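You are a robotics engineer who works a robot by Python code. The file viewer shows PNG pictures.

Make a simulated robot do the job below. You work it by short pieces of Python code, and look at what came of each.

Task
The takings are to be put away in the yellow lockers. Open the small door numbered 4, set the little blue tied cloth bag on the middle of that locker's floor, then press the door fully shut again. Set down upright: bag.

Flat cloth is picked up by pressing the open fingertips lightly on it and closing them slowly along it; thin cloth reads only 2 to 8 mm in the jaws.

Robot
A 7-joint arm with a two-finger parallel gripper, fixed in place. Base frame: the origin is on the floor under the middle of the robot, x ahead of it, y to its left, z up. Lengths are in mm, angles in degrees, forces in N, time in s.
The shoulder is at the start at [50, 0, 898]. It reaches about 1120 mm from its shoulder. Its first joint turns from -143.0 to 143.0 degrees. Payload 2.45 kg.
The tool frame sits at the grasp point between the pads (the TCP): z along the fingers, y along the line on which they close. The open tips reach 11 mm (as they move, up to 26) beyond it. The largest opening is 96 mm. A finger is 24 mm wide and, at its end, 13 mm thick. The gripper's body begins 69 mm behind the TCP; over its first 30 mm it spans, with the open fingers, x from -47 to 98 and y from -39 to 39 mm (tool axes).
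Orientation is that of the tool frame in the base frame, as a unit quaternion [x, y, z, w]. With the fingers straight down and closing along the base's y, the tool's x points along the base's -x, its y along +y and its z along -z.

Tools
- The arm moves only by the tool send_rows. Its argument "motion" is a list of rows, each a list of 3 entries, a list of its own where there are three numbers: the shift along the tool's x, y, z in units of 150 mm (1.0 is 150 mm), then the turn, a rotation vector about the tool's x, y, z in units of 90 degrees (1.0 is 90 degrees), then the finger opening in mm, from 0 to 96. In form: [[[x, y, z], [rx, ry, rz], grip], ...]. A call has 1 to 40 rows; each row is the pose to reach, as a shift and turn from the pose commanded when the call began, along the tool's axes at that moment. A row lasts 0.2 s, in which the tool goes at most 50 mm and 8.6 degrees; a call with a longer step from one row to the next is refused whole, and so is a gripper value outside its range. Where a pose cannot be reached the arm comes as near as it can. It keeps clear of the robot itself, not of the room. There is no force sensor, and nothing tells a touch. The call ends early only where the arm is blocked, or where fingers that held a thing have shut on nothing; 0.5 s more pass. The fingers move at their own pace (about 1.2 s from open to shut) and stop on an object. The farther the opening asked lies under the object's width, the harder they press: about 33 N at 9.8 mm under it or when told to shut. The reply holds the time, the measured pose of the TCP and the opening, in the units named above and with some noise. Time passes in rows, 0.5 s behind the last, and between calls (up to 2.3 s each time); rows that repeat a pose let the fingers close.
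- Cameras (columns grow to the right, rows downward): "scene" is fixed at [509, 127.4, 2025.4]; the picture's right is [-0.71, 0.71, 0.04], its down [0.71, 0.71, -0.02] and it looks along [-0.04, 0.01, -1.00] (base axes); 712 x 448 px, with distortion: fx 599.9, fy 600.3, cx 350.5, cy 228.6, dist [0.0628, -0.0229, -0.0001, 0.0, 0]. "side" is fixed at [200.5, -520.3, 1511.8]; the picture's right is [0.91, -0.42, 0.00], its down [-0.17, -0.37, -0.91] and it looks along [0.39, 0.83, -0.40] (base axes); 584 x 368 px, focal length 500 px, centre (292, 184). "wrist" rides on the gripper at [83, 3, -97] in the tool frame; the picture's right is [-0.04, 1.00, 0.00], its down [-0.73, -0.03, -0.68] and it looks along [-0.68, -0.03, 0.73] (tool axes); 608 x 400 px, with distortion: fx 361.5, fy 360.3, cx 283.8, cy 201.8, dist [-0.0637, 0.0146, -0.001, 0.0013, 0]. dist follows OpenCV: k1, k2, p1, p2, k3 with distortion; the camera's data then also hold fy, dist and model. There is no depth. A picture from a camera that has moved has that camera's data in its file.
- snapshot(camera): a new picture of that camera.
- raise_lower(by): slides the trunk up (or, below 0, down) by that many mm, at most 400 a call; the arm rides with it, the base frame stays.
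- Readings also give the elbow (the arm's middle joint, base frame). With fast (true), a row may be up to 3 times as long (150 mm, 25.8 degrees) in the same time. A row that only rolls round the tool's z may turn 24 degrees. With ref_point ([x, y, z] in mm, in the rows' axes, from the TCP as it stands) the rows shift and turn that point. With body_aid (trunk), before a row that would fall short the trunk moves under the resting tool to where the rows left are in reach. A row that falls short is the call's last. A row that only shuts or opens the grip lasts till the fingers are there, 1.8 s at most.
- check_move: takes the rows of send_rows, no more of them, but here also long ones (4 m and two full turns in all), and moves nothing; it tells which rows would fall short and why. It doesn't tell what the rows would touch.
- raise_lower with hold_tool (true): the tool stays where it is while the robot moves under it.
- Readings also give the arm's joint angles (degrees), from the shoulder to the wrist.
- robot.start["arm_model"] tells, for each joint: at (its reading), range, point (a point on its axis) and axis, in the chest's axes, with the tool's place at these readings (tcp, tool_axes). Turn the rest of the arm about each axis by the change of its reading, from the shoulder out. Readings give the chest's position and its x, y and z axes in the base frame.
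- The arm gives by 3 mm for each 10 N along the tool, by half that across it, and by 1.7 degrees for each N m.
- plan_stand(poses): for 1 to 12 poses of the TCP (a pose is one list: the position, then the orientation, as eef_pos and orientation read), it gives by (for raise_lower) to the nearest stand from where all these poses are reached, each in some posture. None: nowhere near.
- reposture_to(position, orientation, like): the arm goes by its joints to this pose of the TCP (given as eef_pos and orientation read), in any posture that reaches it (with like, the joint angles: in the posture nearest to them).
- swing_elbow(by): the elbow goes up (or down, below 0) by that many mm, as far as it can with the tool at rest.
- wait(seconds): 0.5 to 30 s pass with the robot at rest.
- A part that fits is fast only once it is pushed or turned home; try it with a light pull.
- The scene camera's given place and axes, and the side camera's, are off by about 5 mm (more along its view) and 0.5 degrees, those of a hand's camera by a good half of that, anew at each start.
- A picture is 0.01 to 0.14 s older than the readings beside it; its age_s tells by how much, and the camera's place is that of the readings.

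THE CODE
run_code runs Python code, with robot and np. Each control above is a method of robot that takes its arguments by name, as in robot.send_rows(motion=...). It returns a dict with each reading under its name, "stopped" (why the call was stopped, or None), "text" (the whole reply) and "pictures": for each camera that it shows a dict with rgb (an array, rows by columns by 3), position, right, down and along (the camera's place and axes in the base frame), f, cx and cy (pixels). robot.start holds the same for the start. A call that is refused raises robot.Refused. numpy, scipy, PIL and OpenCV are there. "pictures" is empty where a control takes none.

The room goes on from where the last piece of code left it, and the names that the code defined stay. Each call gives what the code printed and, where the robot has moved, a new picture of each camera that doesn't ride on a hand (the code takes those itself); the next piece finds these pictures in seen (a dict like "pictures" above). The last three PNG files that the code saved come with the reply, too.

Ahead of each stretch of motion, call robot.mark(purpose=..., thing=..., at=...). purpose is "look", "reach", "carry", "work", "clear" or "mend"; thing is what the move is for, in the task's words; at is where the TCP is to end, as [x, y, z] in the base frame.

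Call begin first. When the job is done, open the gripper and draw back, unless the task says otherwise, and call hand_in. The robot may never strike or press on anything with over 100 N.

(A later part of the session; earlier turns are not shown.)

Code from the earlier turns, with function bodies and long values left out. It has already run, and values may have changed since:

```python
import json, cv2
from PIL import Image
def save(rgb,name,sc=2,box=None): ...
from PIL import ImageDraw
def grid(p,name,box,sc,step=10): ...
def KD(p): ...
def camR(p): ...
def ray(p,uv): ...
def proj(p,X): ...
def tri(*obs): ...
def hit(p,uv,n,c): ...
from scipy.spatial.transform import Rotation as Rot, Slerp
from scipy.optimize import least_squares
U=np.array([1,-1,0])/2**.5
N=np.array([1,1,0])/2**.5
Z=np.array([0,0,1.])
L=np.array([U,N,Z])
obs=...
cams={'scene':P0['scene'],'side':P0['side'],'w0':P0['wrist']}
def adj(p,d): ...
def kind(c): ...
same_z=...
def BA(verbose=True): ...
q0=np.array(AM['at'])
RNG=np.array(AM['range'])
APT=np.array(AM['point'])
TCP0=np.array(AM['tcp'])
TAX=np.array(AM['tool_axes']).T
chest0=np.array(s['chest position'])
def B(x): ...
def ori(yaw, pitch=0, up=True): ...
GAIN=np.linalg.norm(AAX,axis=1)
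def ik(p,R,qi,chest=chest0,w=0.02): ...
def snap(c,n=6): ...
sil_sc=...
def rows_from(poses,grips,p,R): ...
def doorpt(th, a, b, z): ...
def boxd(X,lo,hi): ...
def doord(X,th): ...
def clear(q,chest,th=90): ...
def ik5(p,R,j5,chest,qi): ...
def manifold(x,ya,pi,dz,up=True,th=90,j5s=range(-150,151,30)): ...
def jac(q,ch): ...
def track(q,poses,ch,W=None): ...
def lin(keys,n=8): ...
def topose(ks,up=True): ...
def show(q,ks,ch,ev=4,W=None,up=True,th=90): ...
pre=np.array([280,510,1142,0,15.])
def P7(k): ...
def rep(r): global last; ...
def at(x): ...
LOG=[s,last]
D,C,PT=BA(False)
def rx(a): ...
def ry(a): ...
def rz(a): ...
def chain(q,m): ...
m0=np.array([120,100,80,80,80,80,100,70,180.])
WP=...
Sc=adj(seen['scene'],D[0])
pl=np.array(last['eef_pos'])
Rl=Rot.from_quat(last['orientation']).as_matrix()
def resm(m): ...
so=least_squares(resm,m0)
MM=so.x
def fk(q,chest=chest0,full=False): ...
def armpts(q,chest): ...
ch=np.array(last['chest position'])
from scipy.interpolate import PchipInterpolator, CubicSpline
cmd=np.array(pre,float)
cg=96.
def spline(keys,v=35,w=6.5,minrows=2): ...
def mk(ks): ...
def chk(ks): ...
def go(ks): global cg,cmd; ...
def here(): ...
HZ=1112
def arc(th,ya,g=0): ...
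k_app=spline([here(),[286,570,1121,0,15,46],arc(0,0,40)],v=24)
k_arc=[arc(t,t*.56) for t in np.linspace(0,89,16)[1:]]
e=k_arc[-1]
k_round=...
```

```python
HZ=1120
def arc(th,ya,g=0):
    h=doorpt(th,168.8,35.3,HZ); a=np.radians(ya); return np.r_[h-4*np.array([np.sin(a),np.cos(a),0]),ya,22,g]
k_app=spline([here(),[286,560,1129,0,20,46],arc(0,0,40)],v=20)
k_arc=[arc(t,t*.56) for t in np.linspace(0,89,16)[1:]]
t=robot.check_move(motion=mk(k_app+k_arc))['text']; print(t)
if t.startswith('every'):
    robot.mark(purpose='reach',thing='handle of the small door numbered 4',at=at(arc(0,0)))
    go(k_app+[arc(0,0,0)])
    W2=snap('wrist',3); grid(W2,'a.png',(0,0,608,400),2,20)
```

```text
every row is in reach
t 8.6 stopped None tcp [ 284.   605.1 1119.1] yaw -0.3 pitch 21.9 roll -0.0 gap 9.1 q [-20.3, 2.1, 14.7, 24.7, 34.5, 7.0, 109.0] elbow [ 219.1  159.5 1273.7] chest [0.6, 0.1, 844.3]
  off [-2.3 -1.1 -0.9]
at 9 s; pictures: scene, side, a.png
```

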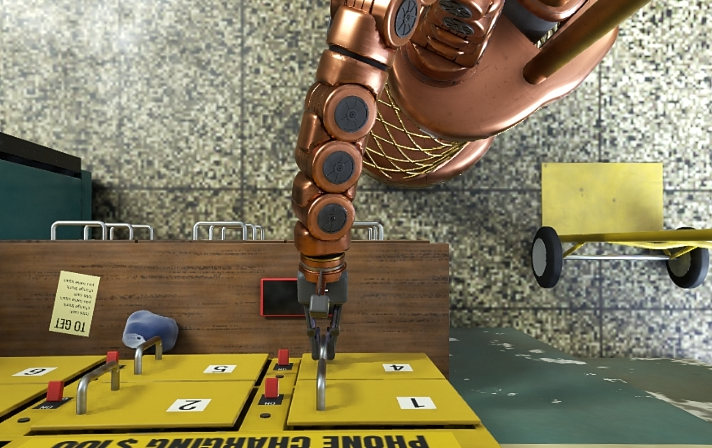

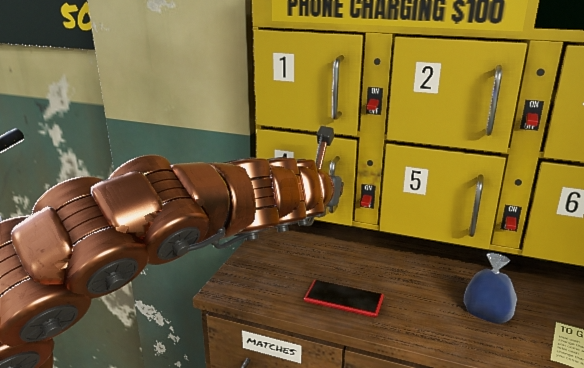

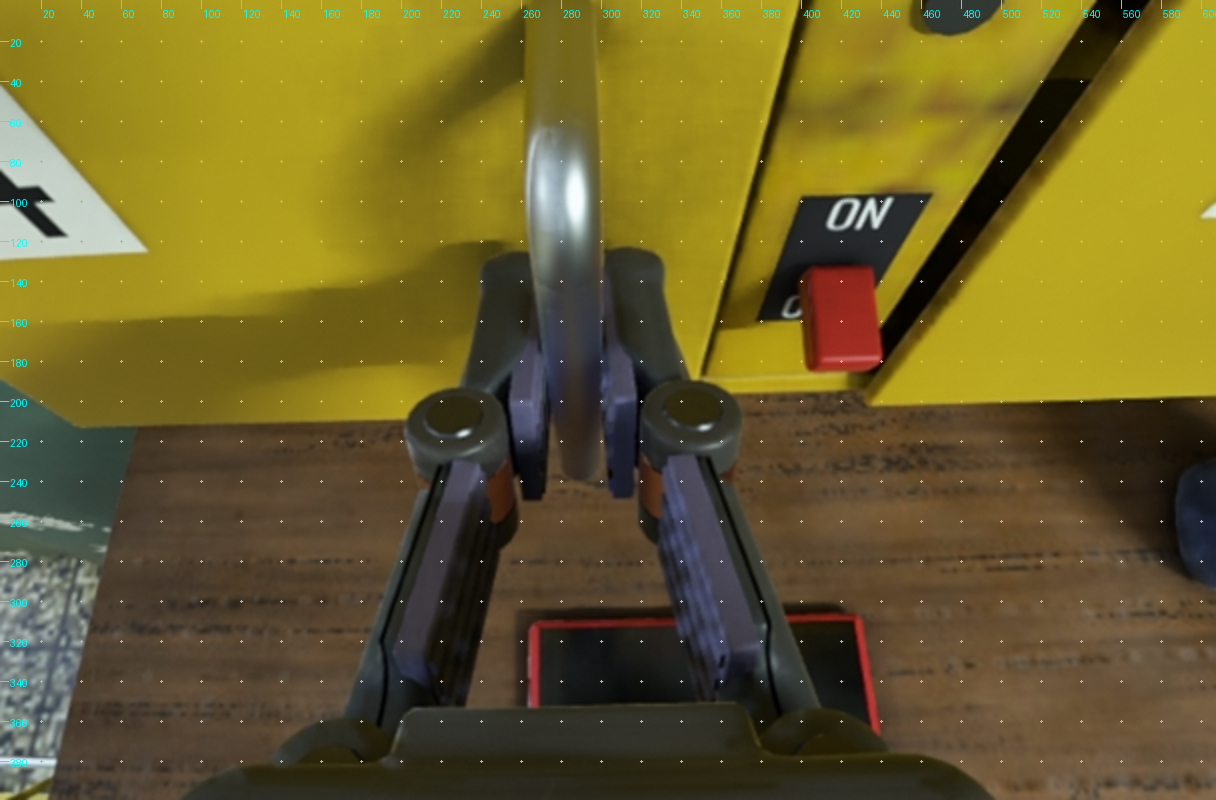

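```python
cams['w2']=W2
for k,uv in {'d4_bl':(37,212.5),'l4_br':(73.3,124.8),'l5_bl':(599,107.8),'d5_bl':(434,202.3),'ph_bl':(268.7,313),'ph_br':(425.5,310)}.items(): obs[k]['w2']=uv
obs['sw_tl']={'w1':(368.3,26.5),'w2':(400,97.3),'side':(361,183.3)}
obs['sw_tr']={'w1':(412,24.7),'w2':(466,95.3),'side':(375,185.2)}
obs['sw_bl']={'w1':(358,88),'w2':(377.3,159.8)}
D,C,PT=BA(False)
for k in ['d4_bl','d4_br','d4_tl','d4_tr','d5_bl','l4_br','l5_bl','h1_up','h4_lo','ph_fl','ph_br','ctr','neck','sw_tl','sw_tr','sw_bl']: print(k,PT[k],{c:np.round(proj(C[c],B(PT[k]))[0]-obs[k][c],1).tolist() for c in obs[k]})
print([L@hit(C['w2'],uv,N,609) for uv in [(281.5,140),(287,215)]])
for uv in [(219.5,325),(215.8,350)]: print('handle w0',L@hit(C['w0'],uv,U,284))
r=robot.snapshot(camera='wrist'); print(r['text'])
```

```text
cost 32.62792658527876 yaw,off 44.88979397131804 642.4389726827259
[[-5.77, 0.54, -4.85, -0.58, -0.05, 0.01], [0.63, 0.44, -2.56, -0.42, 0.07, -0.02], [-0.59, -0.62, -0.65, -0.08, -0.02, 0.12]]
d4_bl [ 117.   642.5 1024.3] {'scene': [-0.3, -0.2], 'side': [0.7, -0.4], 'w0': [-0.4, 0.1], 'w1': [-0.6, 0.0], 'w2': [-0.0, 0.1]}
d4_br [ 320.3  642.2 1024.6] {'scene': [0.3, -0.1], 'side': [-0.2, 0.1], 'w1': [0.4, 0.4]}
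d4_tl [ 117.1  642.3 1204.7] {'scene': [0.6, -0.4], 'side': [0.4, -0.3]}
d4_tr [ 320.4  642.  1204.8] {'scene': [-0.1, -0.2], 'side': [-0.3, 0.2]}
d5_bl [ 376.8  642.3 1024.6] {'scene': [-0.0, -0.2], 'w1': [0.2, 0.0], 'w2': [-0.1, -0.1]}
l4_br [ 196.4  641.7 1115.3] {'scene': [-0.1, -0.1], 'side': [-0.1, 0.1], 'w0': [0.3, -0.4], 'w1': [0.0, 0.3], 'w2': [-0.0, -0.5]}
l5_bl [ 415.2  641.6 1115.3] {'scene': [-0.1, 0.2], 'side': [0.2, -0.2], 'w1': [0.2, -0.2], 'w2': [-0.2, 0.2]}
h1_up [ 285.7  641.9 1354.8] {'side': [0.2, -0.1], 'scene': [0.1, -0.1]}
h4_lo [ 285.7  642.  1062.7] {'side': [-0.1, -0.5], 'w0': [-0.4, -0.4]}
ph_fl [264.9 529.9 913.6] {'scene': [-0.3, 0.1], 'side': [-0.7, 0.0], 'w0': [-0.0, -0.5], 'w1': [0.2, -0.2]}
ph_br [398.3 591.7 913.5] {'scene': [0.3, -0.3], 'side': [0.4, -0.1], 'w0': [0.4, 1.0], 'w1': [-0.1, 0.3], 'w2': [0.1, -0.0]}
ctr [ 50.3 462.1 902.7] {'scene': [0.4, 0.1], 'side': [-0.8, 1.5], 'w0': [0.0, 1.2]}
neck [595.7 618.2 995.8] {'side': [-0.4, 0.1], 'scene': [-0.4, 0.0]}
sw_tl [ 333.8  649.4 1115.2] {'w1': [-0.2, -0.0], 'w2': [0.1, 0.0], 'side': [0.2, 0.1]}
sw_tr [ 361.2  649.3 1115.6] {'w1': [-0.1, -0.1], 'w2': [0.0, 0.1], 'side': [0.2, 0.0]}
sw_bl [ 333.7  649.2 1066.3] {'w1': [0.1, -0.0], 'w2': [-0.0, 0.0]}
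[array([ 285.6,  609. , 1144.8]), array([ 285.5,  609. , 1088.5])]
handle w0 [ 284.   608.2 1081.3]
handle w0 [ 284.   607.5 1121.1]
taken
at 9 s; pictures: none, as the robot has not moved
```

```python
HIN=np.array([117.8,644.])
def arc(th,ya,g=0):
    h=doorpt(th,167.2,35,HZ); a=np.radians(ya); return np.r_[h-3.5*np.array([np.sin(a),np.cos(a),0]),ya,22,g]
sp=np.array([1,2,3,4]+[5.5]*13+[4,3,1.5]); ths=np.cumsum(sp)/sp.sum()*90
k_arc=[arc(t,t*.55) for t in ths]
t=robot.check_move(motion=mk(k_arc))['text']; print(t)
if t.startswith('every'):
    robot.mark(purpose='work',thing='open the small door numbered 4',at=at(k_arc[-1]))
    go(k_arc)
    W3=snap('wrist',3); grid(W3,'a.png',(0,0,608,400),2,20)
    S3={c:snap(c) for c in ('scene','side')}
    grid(S3['side'],'b.png',(150,100,400,270),6); grid(S3['scene'],'c.png',(280,160,580,420),5)
```

```text
every row is in reach
t 13.8 stopped None tcp [  79.5  471.6 1118. ] yaw 49.7 pitch 22.1 roll -0.2 gap 9.1 q [-76.0, -2.9, -2.4, 30.0, 112.3, -23.9, 106.3] elbow [ -32.7  117.1 1308. ] chest [0.4, -0.2, 844.6]
  off [-0.7 -2.9 -2. ]
at 14 s; pictures: scene, side, a.png, b.png, c.png
```

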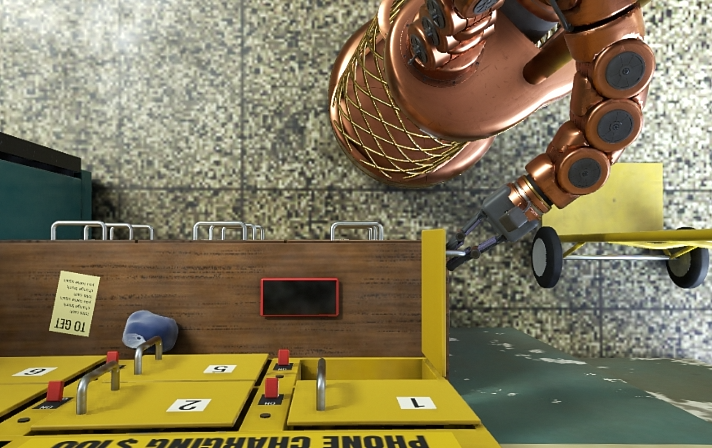

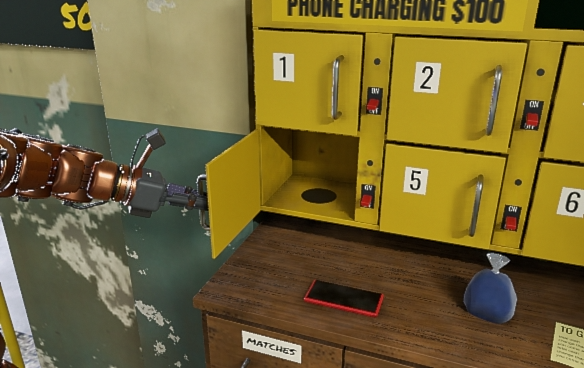

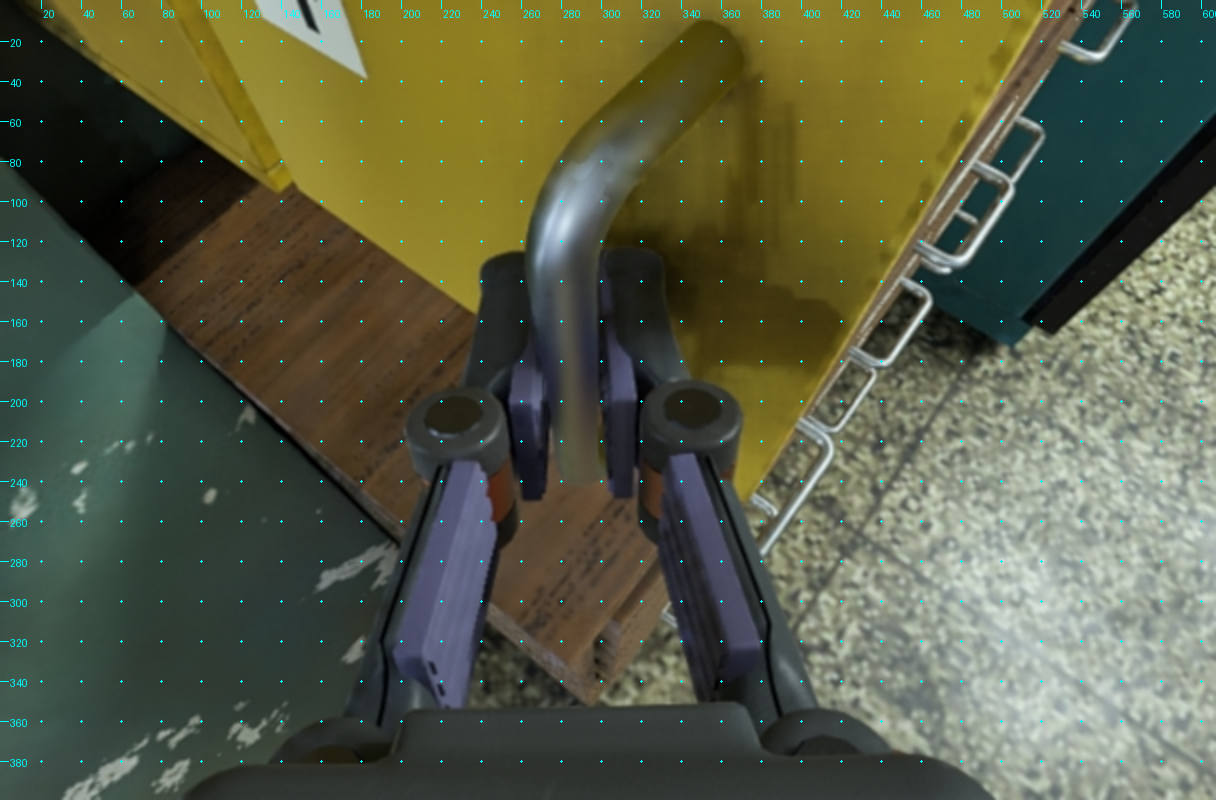

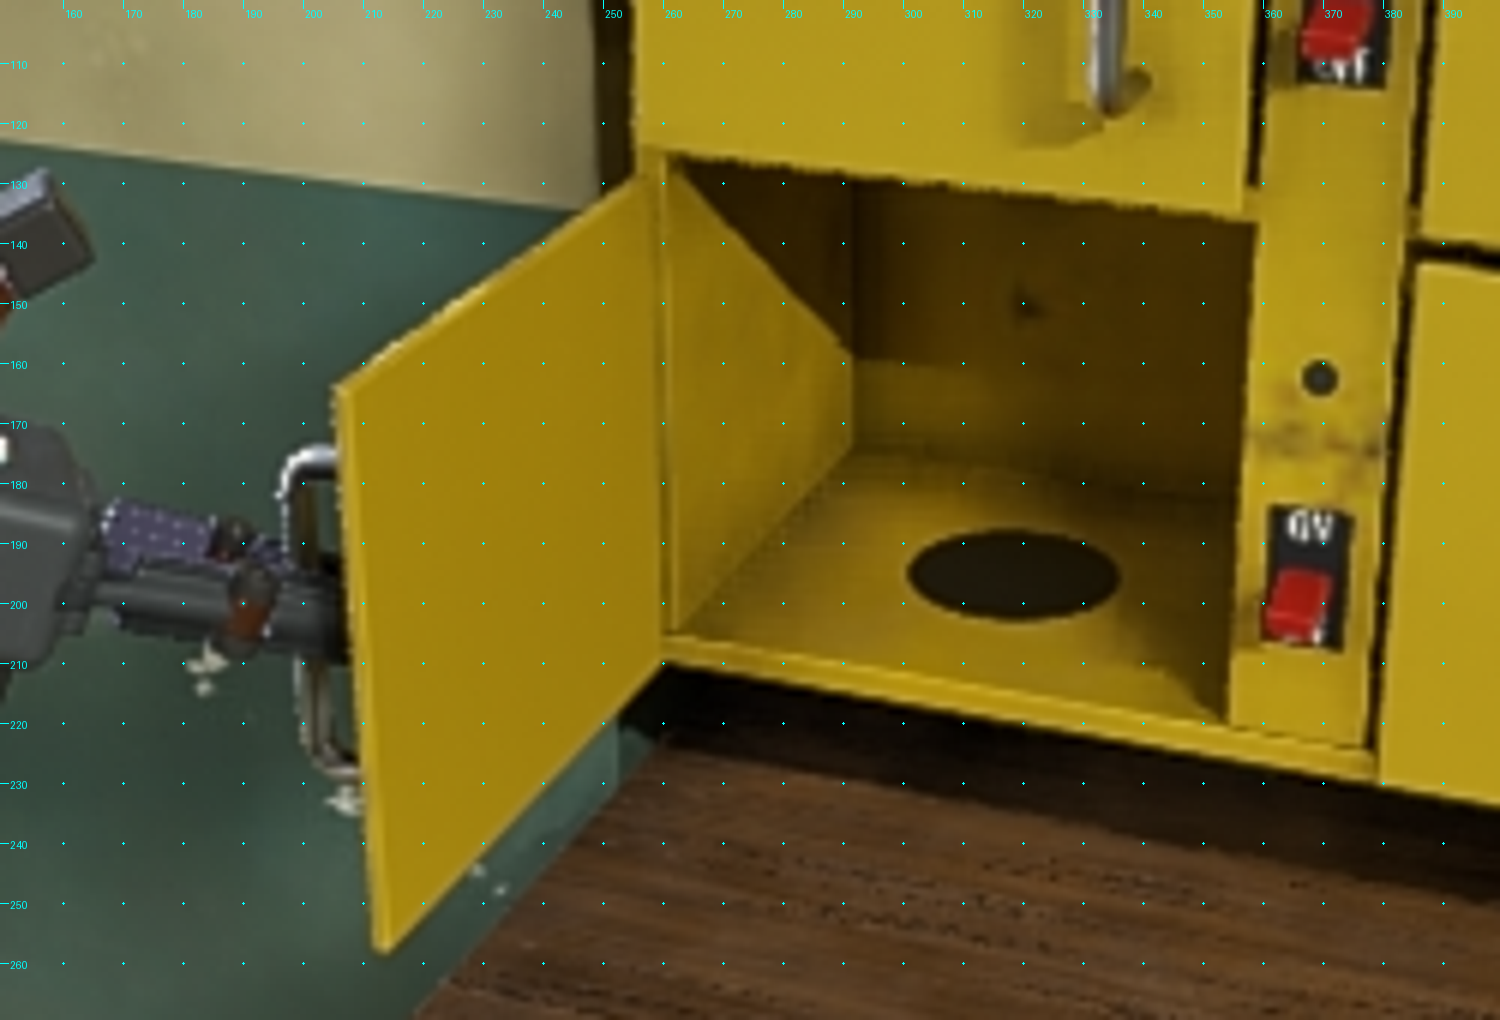

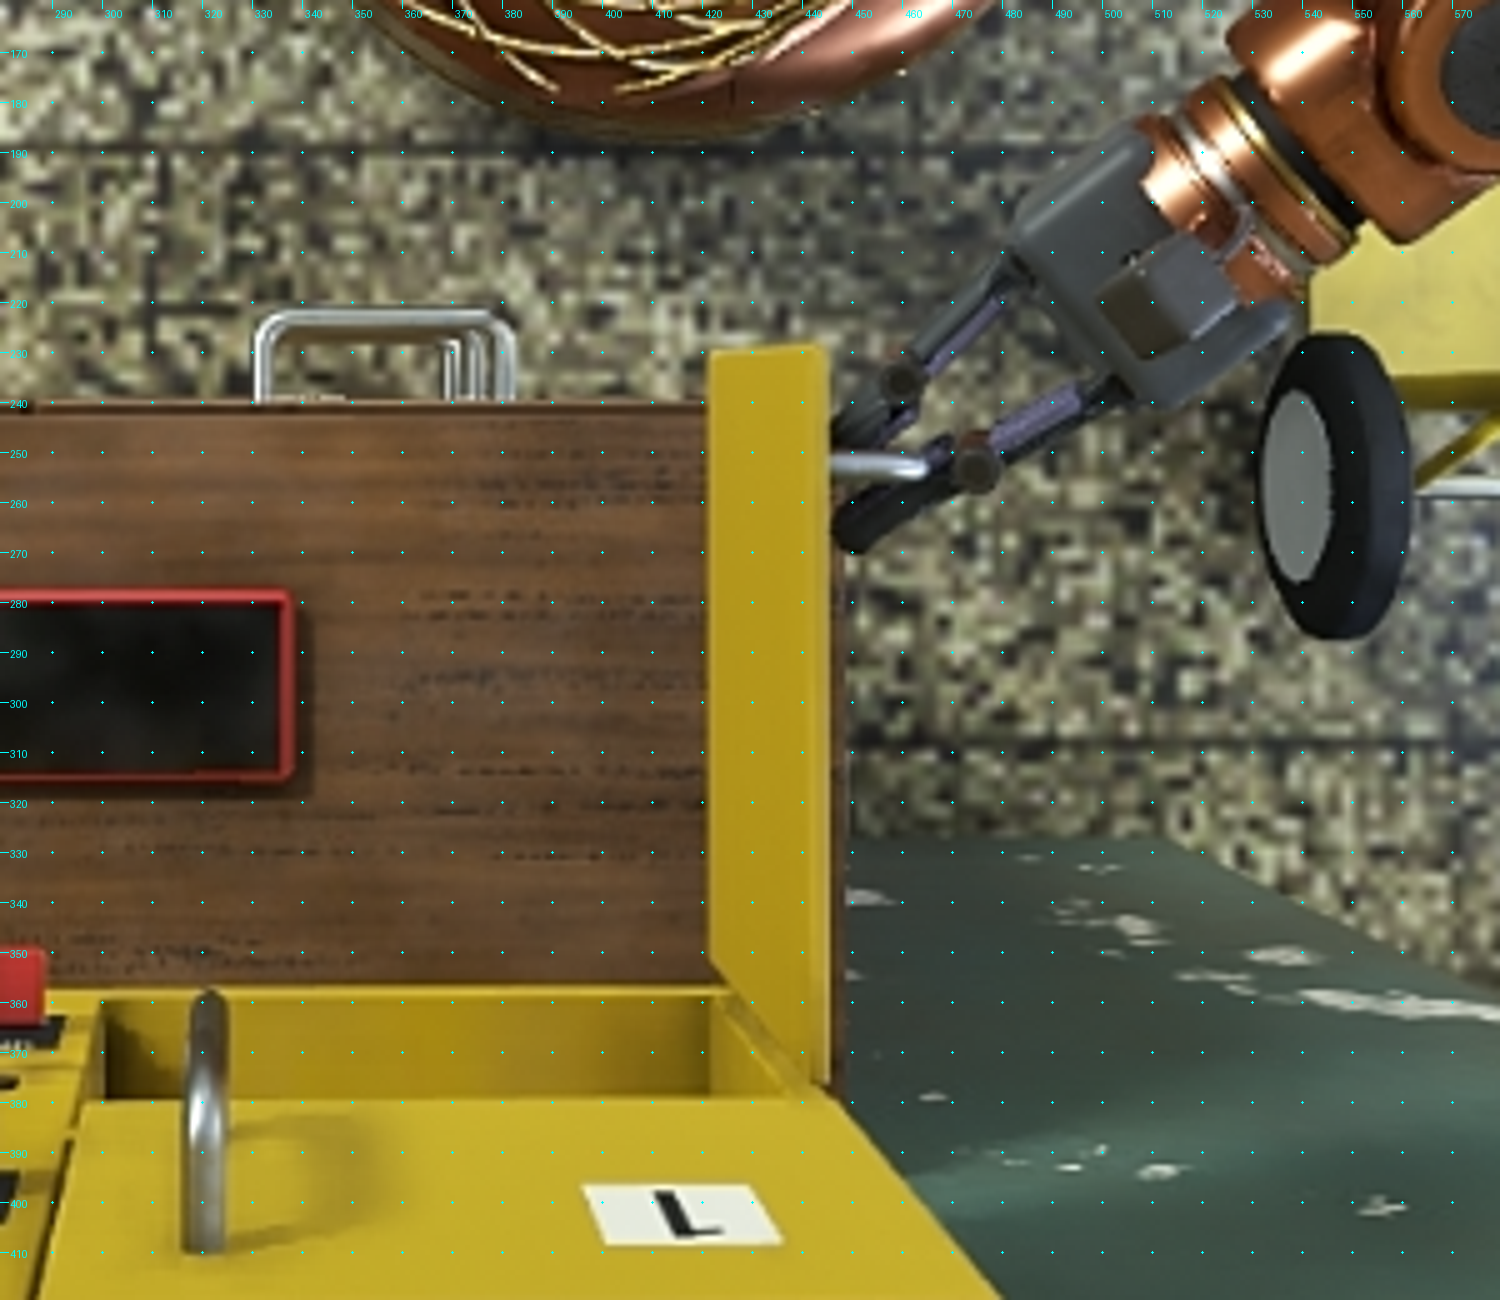

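```python
Sc,Sd=C['scene'],C['side']
print('door edge top',L@tri((Sc,(443.5,228.5)),(Sd,(206.3,164.3)))[0],'bot',L@tri((Sc,(421.5,229.7)),(Sd,(214,258.3)))[0])
print('floor front',[L@hit(Sd,uv,N,649.5) for uv in [(262.5,205),(310,213),(354,220.3)]])
FZ=1033.5
for nm,uv in {'disc c':(318.4,195.2),'l':(300.7,195),'r':(336,195.7),'b':(318,187.5),'f':(319,202.9),'back left':(291.7,173.5),'back':(340,180.5)}.items(): print(nm,L@hit(Sd,uv,Z,FZ))
print('scene walls',[L@hit(Sc,uv,Z,FZ) for uv in [(300.5,368),(421.5,368),(360,358.5)]])
print('door1 bottom',L@hit(Sd,(310,130),N,642))
for z in (920,935):
    Q=np.array([L@hit(Sc,uv,Z,z) for uv in sil_sc]); print(z); print(Q[:,:2].T)
    print([(ya,round(np.ptp(Q[:,:2]@[np.cos(np.radians(ya)),-np.sin(np.radians(ya))]))) for ya in range(-10,120,10)])
for k,(x,ya,pi) in {'bag85':((592,618,953),85,6),'bag90':((592,618,953),90,6),'bag100':((592,618,953),100,6),'prebag85':((505,610,960),85,6)}.items():
    print(k); manifold(x,ya,pi,-138.4,j5s=range(0,151,20))
```

```text
door edge top [ 118.3  438.5 1205. ] bot [ 120.6  437.7 1024.8]
floor front [array([ 123.9,  649.5, 1031.9]), array([ 230.8,  649.5, 1031.9]), array([ 324. ,  649.5, 1032.1])]
disc c [ 222.6  734.1 1033.5]
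l [ 185.4  721.5 1033.5]
r [ 260.   745.1 1033.5]
b [ 209.5  772.9 1033.5]
f [ 235.3  697.8 1033.5]
back left [ 124.7  829.2 1033.5]
back [ 246.6  828.9 1033.5]
scene walls [array([ 323.1,  665.4, 1033.5]), array([ 123. ,  666.9, 1033.5]), array([ 225. ,  650.7, 1033.5])]
door1 bottom [ 230.2  642.  1214. ]
920
[[612.8 625.2 635.7 641.7 647.6 574.9 564.2 557.2 550.9 552.2 557.7 573.7 593.3 604. ]
 [581.  583.6 590.7 599.6 621.1 657.1 653.6 643.8 620.4 607.8 598.7 593.6 587.9 582.5]]
[(-10, 96), (0, 97), (10, 95), (20, 95), (30, 95), (40, 95), (50, 94), (60, 91), (70, 87), (80, 82), (90, 76), (100, 68), (110, 61)]
935
[[608.3 620.5 630.8 636.8 642.6 570.8 560.3 553.4 547.2 548.5 553.9 569.7 589.  599.6]
 [579.2 581.8 588.8 597.6 618.8 654.3 650.9 641.2 618.1 605.7 596.7 591.7 586.  580.7]]
[(-10, 95), (0, 95), (10, 94), (20, 93), (30, 94), (40, 94), (50, 93), (60, 90), (70, 85), (80, 80), (90, 75), (100, 67), (110, 60)]
bag85
    [-41  18  18  15  60 -21 117] elbow [ 227.  420. 1079.] door,counter (103, 52)
    [-18  18  -1  16  80 -20 122] elbow [ 224.  430. 1092.] door,counter (99, 52)
    [  1  18 -16  15 100 -19 118] elbow [ 218.  427. 1079.] door,counter (96, 52)
bag90
    [-25  20   4  14  80 -22 116] elbow [ 222.  444. 1079.] door,counter (91, 52)
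    [ -3  20 -13  13 100 -22 114] elbow [ 221.  441. 1071.] door,counter (94, 52)
bag100
    [-10  23  -9   9 100 -26 104] elbow [ 226.  470. 1040.] door,counter (91, 52)
prebag85
    [-69  14  34  14  40 -25 112] elbow [ 175.  388. 1075.] door,counter (65, 59)
    [-44  15  16  19  60 -25 124] elbow [ 182.  407. 1114.] door,counter (66, 59)
    [-27  16   0  20  80 -23 128] elbow [ 162.  423. 1122.] door,counter (45, 59)
    [-12  16 -14  19 100 -21 126] elbow [ 142.  427. 1111.] door,counter (26, 59)
    [  4  15 -27  16 120 -20 119] elbow [ 134.  418. 1088.] door,counter (26, 59)
at 14 s; pictures: none, as the robot has not moved
```

```python
HIN=np.array([118.5,641.])
def track(q,poses,ch,W=None,pull=.15):
    W=GAIN**.5 if W is None else W; q=np.array(q,float); out=[]
    for pt,Rt in poses:
        p,R,J=jac(q,ch); nv=np.linalg.svd(J)[2][-1]
        q=np.clip(q+nv*np.clip(-pull*q[2]*nv[2]/(nv[2]**2+.05),-5,5),RNG[:,0],RNG[:,1])
        for it in range(25):
            p,R,J=jac(q,ch); e=np.r_[pt-p,Rot.from_matrix(Rt@R.T).as_rotvec()*200]
            if np.linalg.norm(e)<.2: break
            e=e*min(1,15/np.linalg.norm(e)); act=np.ones(7)
            for k in range(3):
                Jw=J/W*act; dq=(Jw.T@np.linalg.solve(Jw@Jw.T+.02*np.eye(6),e))/W
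                bad=((q+dq<RNG[:,0])|(q+dq>RNG[:,1]))&(act>0)
                if not bad.any(): break
                act[bad]=0
            q=np.clip(q+dq,RNG[:,0],RNG[:,1])
        p,R=fk(q,ch); out.append((q.copy(),np.linalg.norm(np.r_[pt-p,Rot.from_matrix(Rt@R.T).as_rotvec()*200])))
    return out
def bx(lo,hi,n=3): return np.array(np.meshgrid(*[np.linspace(a,b,n) for a,b in zip(lo,hi)])).reshape(3,-1).T
def grip_pts(g):
    tip=26-15*(g/96)**2; h=g/2; P=[bx((-26,-39,-120),(26,39,-75)),bx((-47,-15,-118),(-26,15,-80)),bx((76,-12,-130),(110,18,-95)),bx((-35,-35,-150),(35,35,-120)),bx((-45,-40,-250),(45,40,-155))]
    for sg in (1,-1): P+=[bx((-12,sg*h,tip-45),(12,sg*(h+13),tip)),bx((-14,sg*h,tip-60),(14,sg*(h+18),tip-43))]
    return np.vstack(P)
OBS={'counter':((50,458,0),(1200,850,903)),'phone':((259,524,900),(404,597,914)),'lockR':((324,642,1023),(900,850,1600)),'lockTop':((116,642,1212),(324,850,1600)),'floor':((116,649,1023),(324,850,1032)),'wallL':((116,649,1023),(124,850,1212)),'back':((116,831,1023),(324,850,1212)),'h5':((540,604,1057),(551,642,1170)),'h1':((280,604,1247),(291,642,1360)),'sw4':((338,620,1070),(357,650,1100)),'sw5':((598,620,1070),(617,650,1100))}
def gclear(p,R,g,th=90,extra=None):
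    P=grip_pts(g) if extra is None else extra
    X=(P@R.T+p)@L.T; d={k:round(boxd(X,*v)) for k,v in OBS.items()}; d['door']=round(doord(X,th))
    return sorted(d.items(),key=lambda t:t[1])[:3]
def show(q,ks,ch,ev=1,th=90):
    ps=topose(ks); o=track(q,ps,ch)
    for i in sorted(set(list(range(0,len(ks),ev))+[len(ks)-1])):
        print('  ',np.round(ks[i]).astype(int),np.round(o[i][0]).astype(int),round(o[i][1],1),clear(o[i][0],ch,th),gclear(*ps[i],ks[i][5],th))
    return o[-1][0]
e=here(); e[5]=28
k_round=[e]+spline([e,[52,440,1132,50,27,28],[68,392,1138,49,32,28],[150,378,1135,50,33,30],[330,450,1075,54,21,80],[485,565,990,62,9,96]],v=40)
print(len(k_round)); qq=show(last['joint angles'],k_round,ch)
k_in=spline([k_round[-1],[535,604,972,74,7,96],[590,619,955,75,6,96]],v=25); show(qq,k_in,ch)
chk(k_round+k_in)
```

```text
18
   [  80  475 1120   50   22   28] [-76  -3  -2  30 112 -24 106] 0.0 (118, 258) [('door', 0), ('wallL', 140), ('lockTop', 161)]
   [  66  464 1125   50   24   28] [-79  -3  -1  29 114 -25 104] 0.1 (134, 270) [('door', 12), ('wallL', 154), ('lockTop', 171)]
   [  52  440 1132   50   27   28] [-84  -4  -1  29 117 -27 101] 0.0 (153, 290) [('door', 26), ('wallL', 181), ('lockTop', 192)]
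   [  62  399 1137   49   31   28] [-87  -6   1  29 120 -29  98] 0.0 (161, 311) [('door', 40), ('counter', 213), ('wallL', 217)]
   [  88  385 1138   49   33   28] [-84  -8   2  30 119 -29  95] 0.0 (151, 315) [('door', 30), ('counter', 216), ('wallL', 227)]
   [ 131  379 1136   50   33   29] [-77  -9   4  31 116 -28  92] 0.0 (132, 315) [('door', 25), ('counter', 215), ('wallL', 232)]
   [ 169  379 1133   50   33   32] [-68  -9   6  31 112 -26  89] 0.2 (120, 311) [('door', 44), ('counter', 212), ('wallL', 235)]
   [ 205  387 1125   51   31   40] [-57  -9   7  32 107 -23  88] 0.2 (111, 299) [('door', 55), ('counter', 203), ('phone', 224)]
   [ 240  401 1114   52   29   52] [-47  -8   7  33 102 -20  91] 0.0 (106, 279) [('door', 64), ('counter', 190), ('phone', 200)]
   [ 274  419 1100   52   26   64] [-38  -7   4  33  96 -16  98] 0.0 (109, 255) [('door', 70), ('sw4', 169), ('counter', 177)]
   [ 307  437 1085   53   23   75] [-31  -5   1  34  87 -12 110] 0.0 (112, 230) [('door', 72), ('sw4', 138), ('lockR', 155)]
   [ 338  454 1071   54   20   81] [-27  -3  -1  34  75 -11 123] 0.0 (114, 207) [('door', 74), ('sw4', 112), ('lockR', 133)]
   [ 369  472 1058   55   18   86] [-24  -1   1  33  64 -13 132] 0.1 (115, 185) [('door', 73), ('sw4', 92), ('lockR', 114)]
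   [ 398  492 1043   57   16   89] [-22   1   2  33  55 -14 138] 0.1 (116, 162) [('door', 68), ('sw4', 77), ('lockR', 93)]
   [ 426  513 1027   58   14   93] [-21   3   3  32  50 -16 142] 0.1 (113, 141) [('lockR', 70), ('sw4', 71), ('door', 73)]
   [ 454  536 1011   60   12   95] [-20   5   3  31  47 -17 146] 0.1 (113, 121) [('lockR', 47), ('sw4', 66), ('phone', 69)]
   [475 555 997  61  10  96] [-20   7   3  29  46 -17 147] 0.0 (110, 104) [('lockR', 32), ('phone', 50), ('counter', 61)]
   [485 565 990  62   9  96] [-20   8   3  29  46 -18 148] 0.0 (108, 95) [('lockR', 29), ('phone', 42), ('counter', 53)]
   [491 572 988  64   9  96] [-21   9   2  28  50 -18 146] 0.0 (100, 92) [('lockR', 27), ('phone', 39), ('counter', 50)]
   [505 585 982  69   8  96] [-22  11   2  26  57 -19 142] 0.0 (92, 86) [('lockR', 23), ('phone', 36), ('counter', 44)]
   [523 598 976  73   7  96] [-23  13   2  24  62 -19 137] 0.0 (91, 78) [('lockR', 27), ('phone', 31), ('counter', 37)]
   [542 607 970  74   7  96] [-22  14   2  22  63 -19 135] 0.1 (98, 71) [('lockR', 25), ('phone', 28), ('counter', 29)]
   [563 614 963  75   6  96] [-21  15   2  21  63 -19 134] 0.1 (107, 63) [('counter', 22), ('phone', 22), ('lockR', 27)]
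   [581 618 958  75   6  96] [-19  16   2  20  63 -18 134] 0.0 (116, 57) [('counter', 16), ('phone', 21), ('lockR', 25)]
   [590 619 955  75   6  96] [-18  16   2  20  62 -18 134] 0.2 (121, 54) [('counter', 14), ('phone', 17), ('lockR', 24)]
every row is in reach
at 14 s; pictures: scene, side
```

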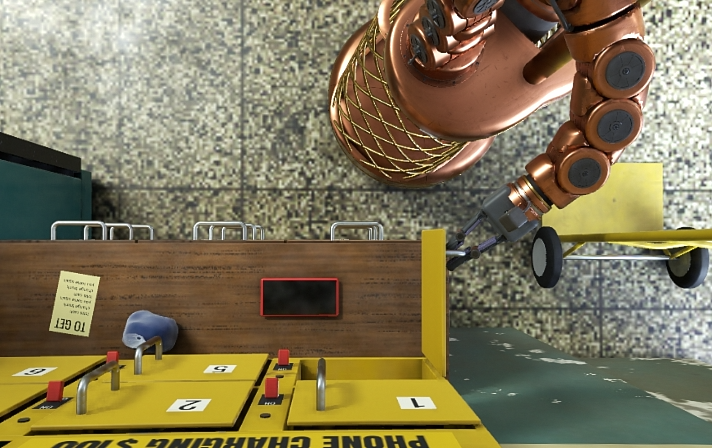

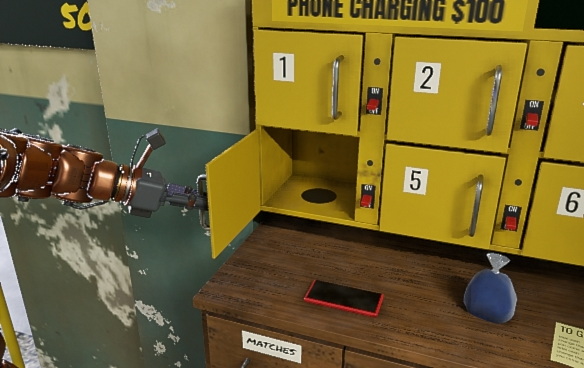

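```python
e=here(); e[5]=21
k1=[e]+spline([e,[66,460.5,1125,49.5,24,21],[52,446,1131,50,26,24]],v=18)
robot.mark(purpose='clear',thing='handle of the small door numbered 4',at=at(k1[-1]))
go(k1)
p=robot.snapshot(camera='scene')['pictures']['scene']; grid(p,'a.png',(280,160,580,420),3)
```

```text
t 15.4 stopped None tcp [  51.6  444.6 1131.6] yaw 50.0 pitch 25.8 roll -0.0 gap 23.5 q [-83.4, -3.5, -0.9, 28.8, 116.3, -27.2, 102.4] elbow [ -26.7  101.5 1318.2] chest [0.7, -0.0, 844.5]
  off [-0.4 -1.4  0.6]
at 15 s; pictures: scene, side, a.png
```

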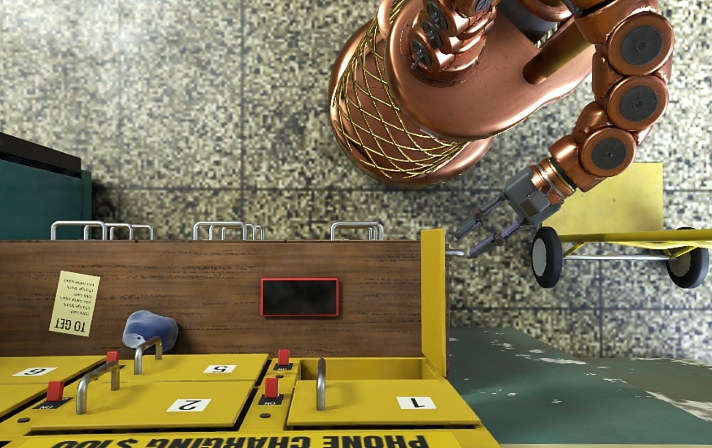

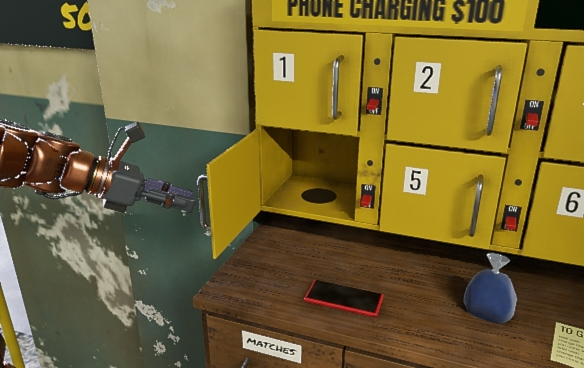

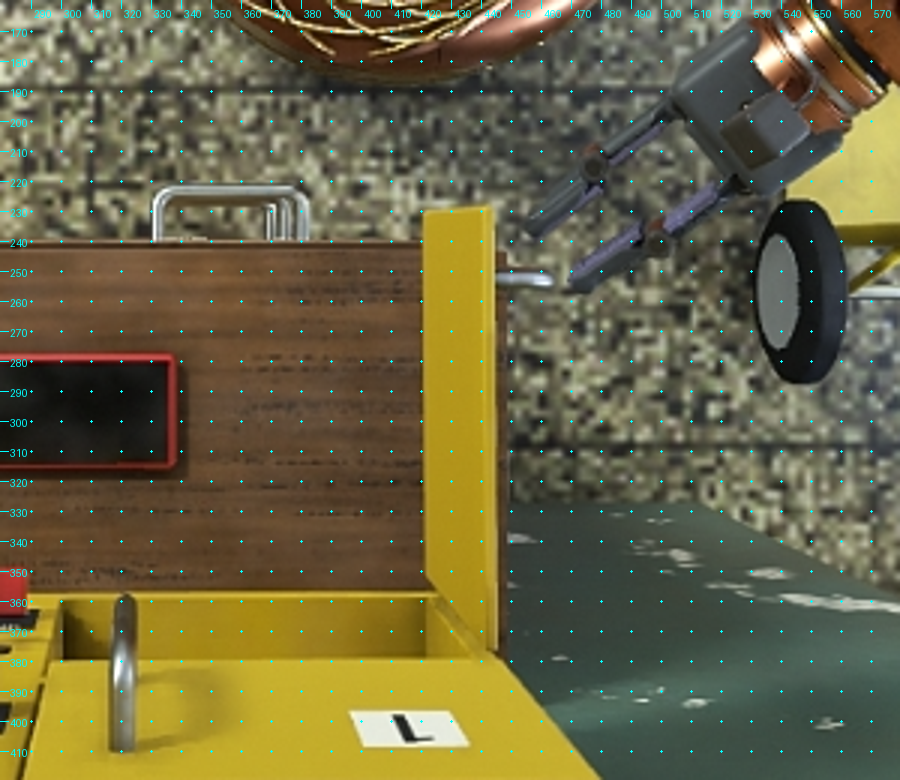

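```python
k2=spline([here(),[62,396,1138,49,32,24],[150,378,1135,50,33,28],[330,450,1075,54,21,80],[488,567,990,63,8,96]],v=40)
t=robot.check_move(motion=mk(k2))['text']; print(t,len(k2))
if t.startswith('every'):
    robot.mark(purpose='reach',thing='little blue tied cloth bag',at=at([592,619,956]))
    go(k2)
    W4=snap('wrist',4); grid(W4,'a.png',(120,0,470,260),5,10)
```

```text
every row is in reach 16
t 19.1 stopped None tcp [488.7 567.3 989.3] yaw 62.8 pitch 8.1 roll -0.1 gap 95.9 q [-24.6, 8.3, 10.7, 28.5, 39.7, -20.2, 140.0] elbow [ 210.9  291.4 1184.2] chest [0.7, -0.0, 844.2]
  off [ 0.7  0.3 -0.7]
at 19 s; pictures: scene, side, a.png
```

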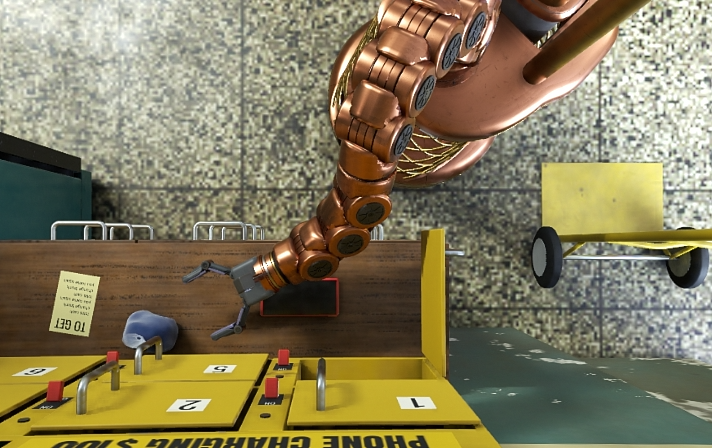

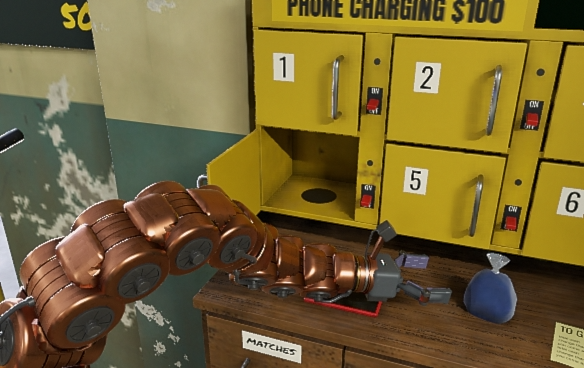

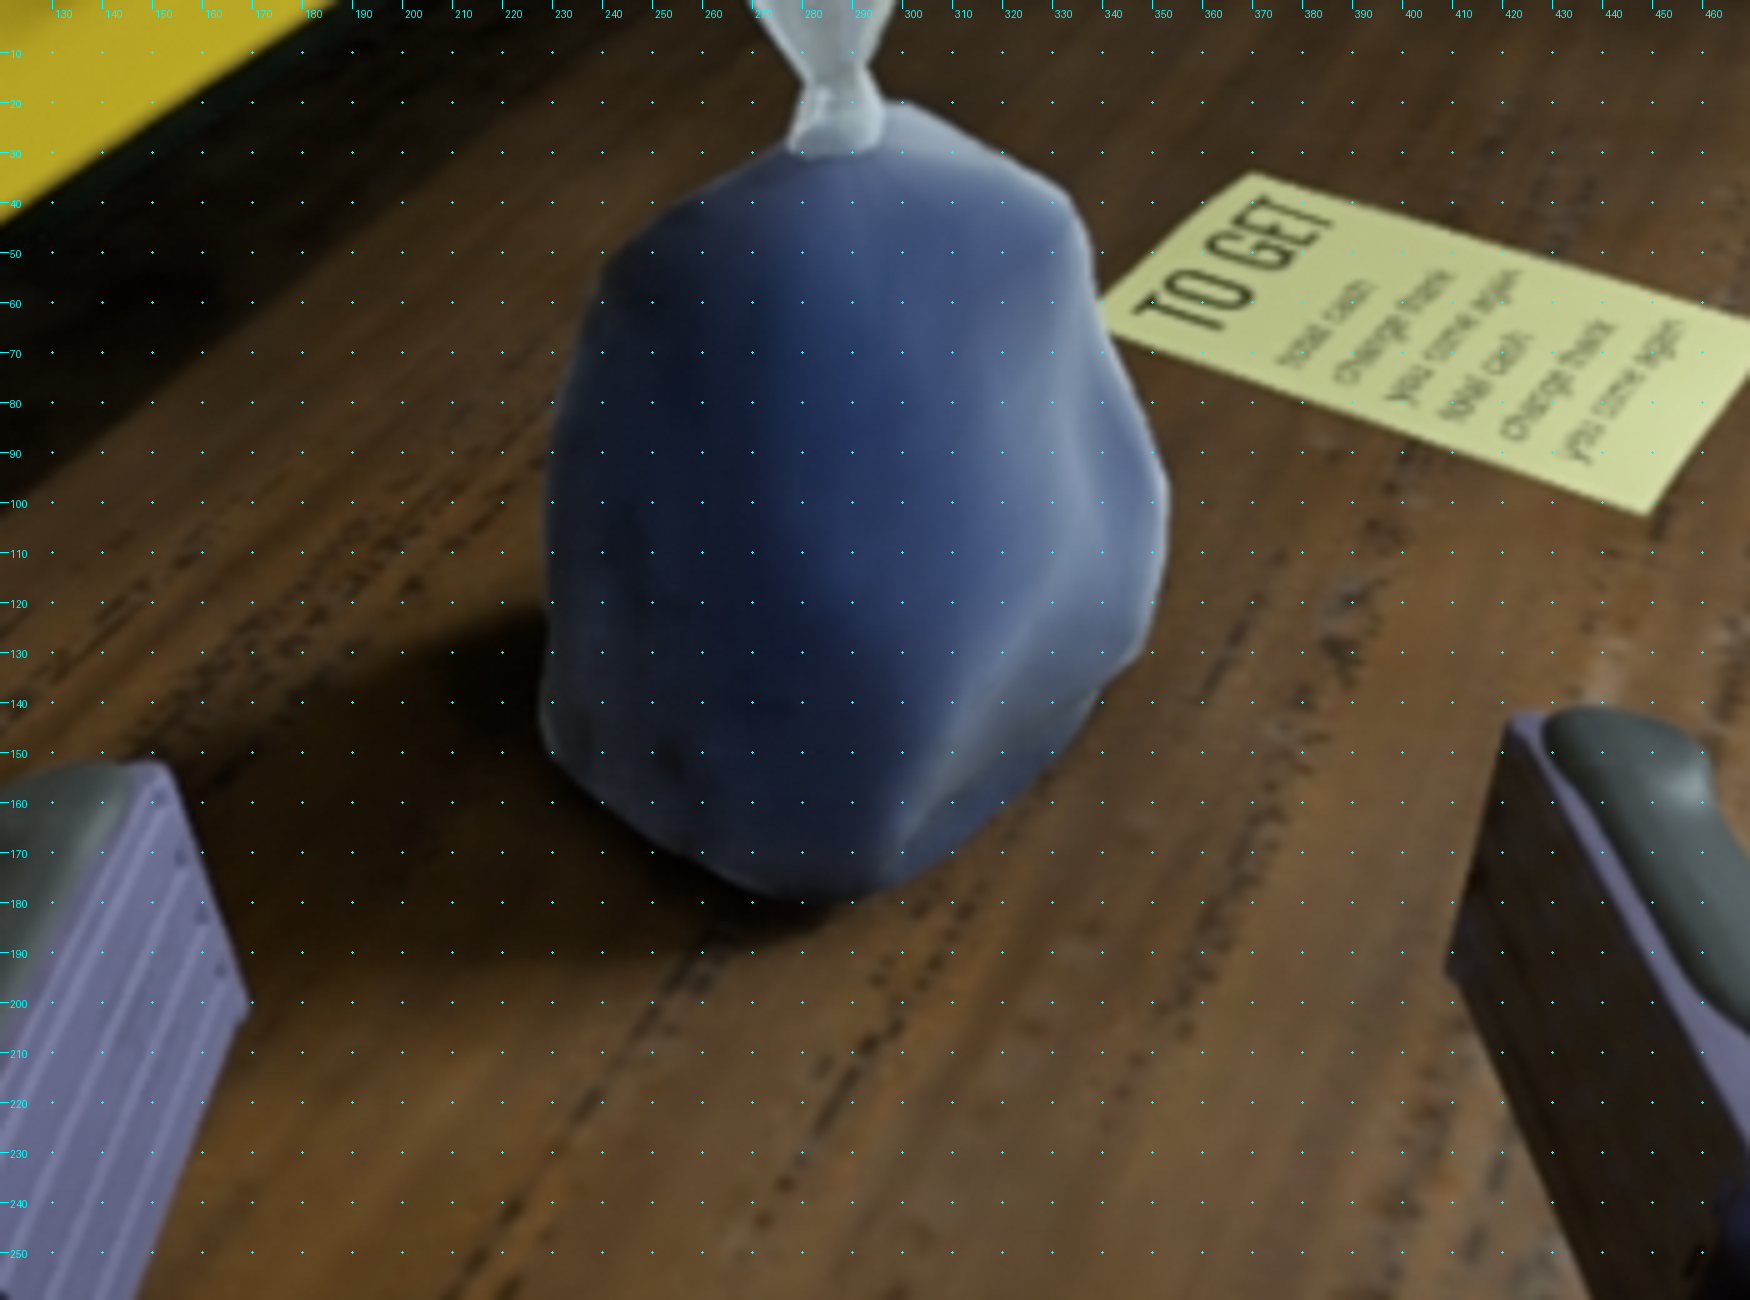

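```python
cams['w4']=W4
obs['pap_bl']['w4']=(449.3,102.7); obs['pap_tr']={'scene':(48.3,330.3),'w4':(370,33.6)}; same_z[8].append('pap_tr')
obs['neck']={'side':(495.3,268.5),'scene':(138.5,337.7),'w4':(286.7,14)}
D,C,PT=BA(False)
for k in ['d4_bl','d4_br','ph_fl','ph_br','ctr','pap_tr','pap_bl','neck']: print(k,PT[k],{c:np.round(proj(C[c],B(PT[k]))[0]-obs[k][c],1).tolist() for c in obs[k]})
SIL={'scene':[(143,309.5),(136,311),(130,315),(126.5,320),(123,332),(121,340),(124,348),(135,353),(150,354),(164,351.5),(170,349.5),(174,344),(177.7,331),(177,324),(174,319),(165,316.3),(154,313.2),(148,310.3)],
'side':[(463,300),(464,292),(468,283),(473,275),(480,270),(487,268),(495,269),(503,272.5),(508,276),(512,285),(516.5,298),(515,308),(513,316),(507,321),(499,323),(485,319.5),(470,313.5),(465,307)],
'w4':[(278,28),(255,40),(241,51),(234,70),(229,92),(228.5,110),(229,125),(227.5,143),(230,151),(250,167),(270,178),(285,180),(300,176.5),(322,160),(338,142),(341,136),(347.5,130.5),(352.5,112),(353.5,97),(348,81),(339,60),(337.5,47),(333,38),(315,28),(300,19.5),(290,20)],
'w1':[(700,150),(608,159),(590,163),(570,174),(548,190),(545,198),(546,215),(551,228),(565,236),(590,242),(608,243.5),(700,260)]}
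from matplotlib.path import Path as MP
```

```text
cost 32.37809402624422 yaw,off 44.90866308394868 642.4295243796928
[[-5.94, 0.59, -5.25, -0.58, -0.05, -0.01], [0.95, 0.39, -2.86, -0.41, 0.06, -0.04], [-0.5, -0.78, -0.77, -0.12, -0.02, 0.12]]
d4_bl [ 117.1  642.5 1024.4] {'scene': [-0.3, -0.2], 'side': [0.7, -0.4], 'w0': [-0.5, 0.1], 'w1': [-0.6, 0.0], 'w2': [-0.0, 0.1]}
d4_br [ 320.4  642.3 1024.7] {'scene': [0.3, -0.1], 'side': [-0.2, 0.1], 'w1': [0.4, 0.4]}
ph_fl [265.1 529.9 913.7] {'scene': [-0.3, 0.1], 'side': [-0.8, 0.0], 'w0': [-0.0, -0.5], 'w1': [0.2, -0.2]}
ph_br [398.4 591.7 913.6] {'scene': [0.3, -0.3], 'side': [0.3, -0.1], 'w0': [0.4, 1.0], 'w1': [-0.1, 0.3], 'w2': [0.1, -0.0]}
ctr [ 50.4 462.1 903. ] {'scene': [0.4, 0.1], 'side': [-0.8, 1.4], 'w0': [-0.0, 1.3]}
pap_tr [785.5 619.2 903.1] {'scene': [-0.1, 0.1], 'w4': [0.0, 0.1]}
pap_bl [696.2 522.3 902.9] {'scene': [-0.1, -0.1], 'side': [-0.1, -0.3], 'w4': [0.0, 0.0]}
neck [596.1 619.  998.9] {'side': [-0.1, 0.1], 'scene': [-0.1, -0.0], 'w4': [-0.0, -0.0]}
Traceback (most recent call last):
  File "code26", line 11, in <module>
    from matplotlib.path import Path as MP
ModuleNotFoundError: No module named 'matplotlib'
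at 19 s; pictures: none, as the robot has not moved
```

```python
G=np.array(np.meshgrid(np.arange(535,660,1.5),np.arange(570,675,1.5),np.arange(904,1000,2.),indexing='ij')).reshape(3,-1).T
ok=np.ones(len(G),bool)
for c,poly in SIL.items():
    m=np.zeros((450*4,760*4),np.uint8); cv2.fillPoly(m,[np.round(np.array(poly)*4).astype(np.int32)],1)
    idx=np.where(ok)[0]; uv=np.round(proj(C[c],G[idx]@L)*4).astype(int); uv[:,0]=np.clip(uv[:,0],0,m.shape[1]-1); uv[:,1]=np.clip(uv[:,1],0,m.shape[0]-1)
    ok[idx]=m[uv[:,1],uv[:,0]]>0
VH=G[ok]
im=Image.new('RGB',(1000,840),'white'); d=ImageDraw.Draw(im)
from scipy.spatial import ConvexHull
for z,col in zip((910,926,942,950,960,970,980),('gray','black','red','orange','green','blue','purple')):
    S_=VH[VH[:,2]==z][:,:2]; h=S_[ConvexHull(S_).vertices]; d.line([((x-535)*8,(675-y)*8) for x,y in np.vstack([h,h[:1]])],fill=col,width=2)
    o=[]
    for ya in (65,75,85,100):
        w_=(S_-[595,620])@[np.cos(np.radians(ya)),-np.sin(np.radians(ya))]; o.append((ya,round(w_.min()),round(w_.max())))
    print(z,S_.mean(0),o)
im.save('a.png')
S4=snap('side'); grid(S4,'b.png',(200,200,470,330),6)
p,R,pts=chain(np.array(last['joint angles']),MM); print((pts[8:]+ch)@L.T, proj(C['side'],pts[8:]+ch))
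Rl=Rot.from_quat(last['orientation']).as_matrix(); ax6=Rl@rz(-np.radians(last['joint angles'][6]))[:,1]; print('j6 axis',L@ax6*100)
for dd in (40,50,60): print(dd,proj(C['side'],pts[9:]+ch-np.sign(ax6[2])*ax6*dd).ravel())
```

```text
910 [601.8 625.9] [(65, -42, 42), (75, -42, 40), (85, -42, 37), (100, -46, 31)]
926 [599.3 622.2] [(65, -41, 45), (75, -40, 43), (85, -40, 41), (100, -42, 36)]
942 [596.8 619.5] [(65, -39, 43), (75, -38, 43), (85, -37, 42), (100, -39, 39)]
950 [595.3 618.4] [(65, -37, 42), (75, -36, 42), (85, -36, 42), (100, -37, 40)]
960 [593.4 617.2] [(65, -35, 39), (75, -35, 41), (85, -35, 42), (100, -34, 42)]
970 [592.1 615.5] [(65, -31, 35), (75, -30, 39), (85, -30, 42), (100, -32, 43)]
980 [589.2 611.4] [(65, -26, 31), (75, -25, 36), (85, -23, 40), (100, -21, 43)]
[[ 213.1  292.5 1185. ]
 [ 225.5  381.9 1089.1]
 [ 254.7  429.5 1047.5]
 [ 303.   471.6 1020.2]] [[216.4 225.4]
 [254.1 254.3]
 [282.5 264.4]
 [317.3 270.4]]
j6 axis [-27.   72.2  63.7]
40 [253.3 279.3 282.4 288.1 318.  293.3]
50 [253.2 285.7 282.4 294.2 318.1 299.2]
60 [253.  292.2 282.4 300.4 318.3 305.1]
at 19 s; pictures: a.png, b.png
```

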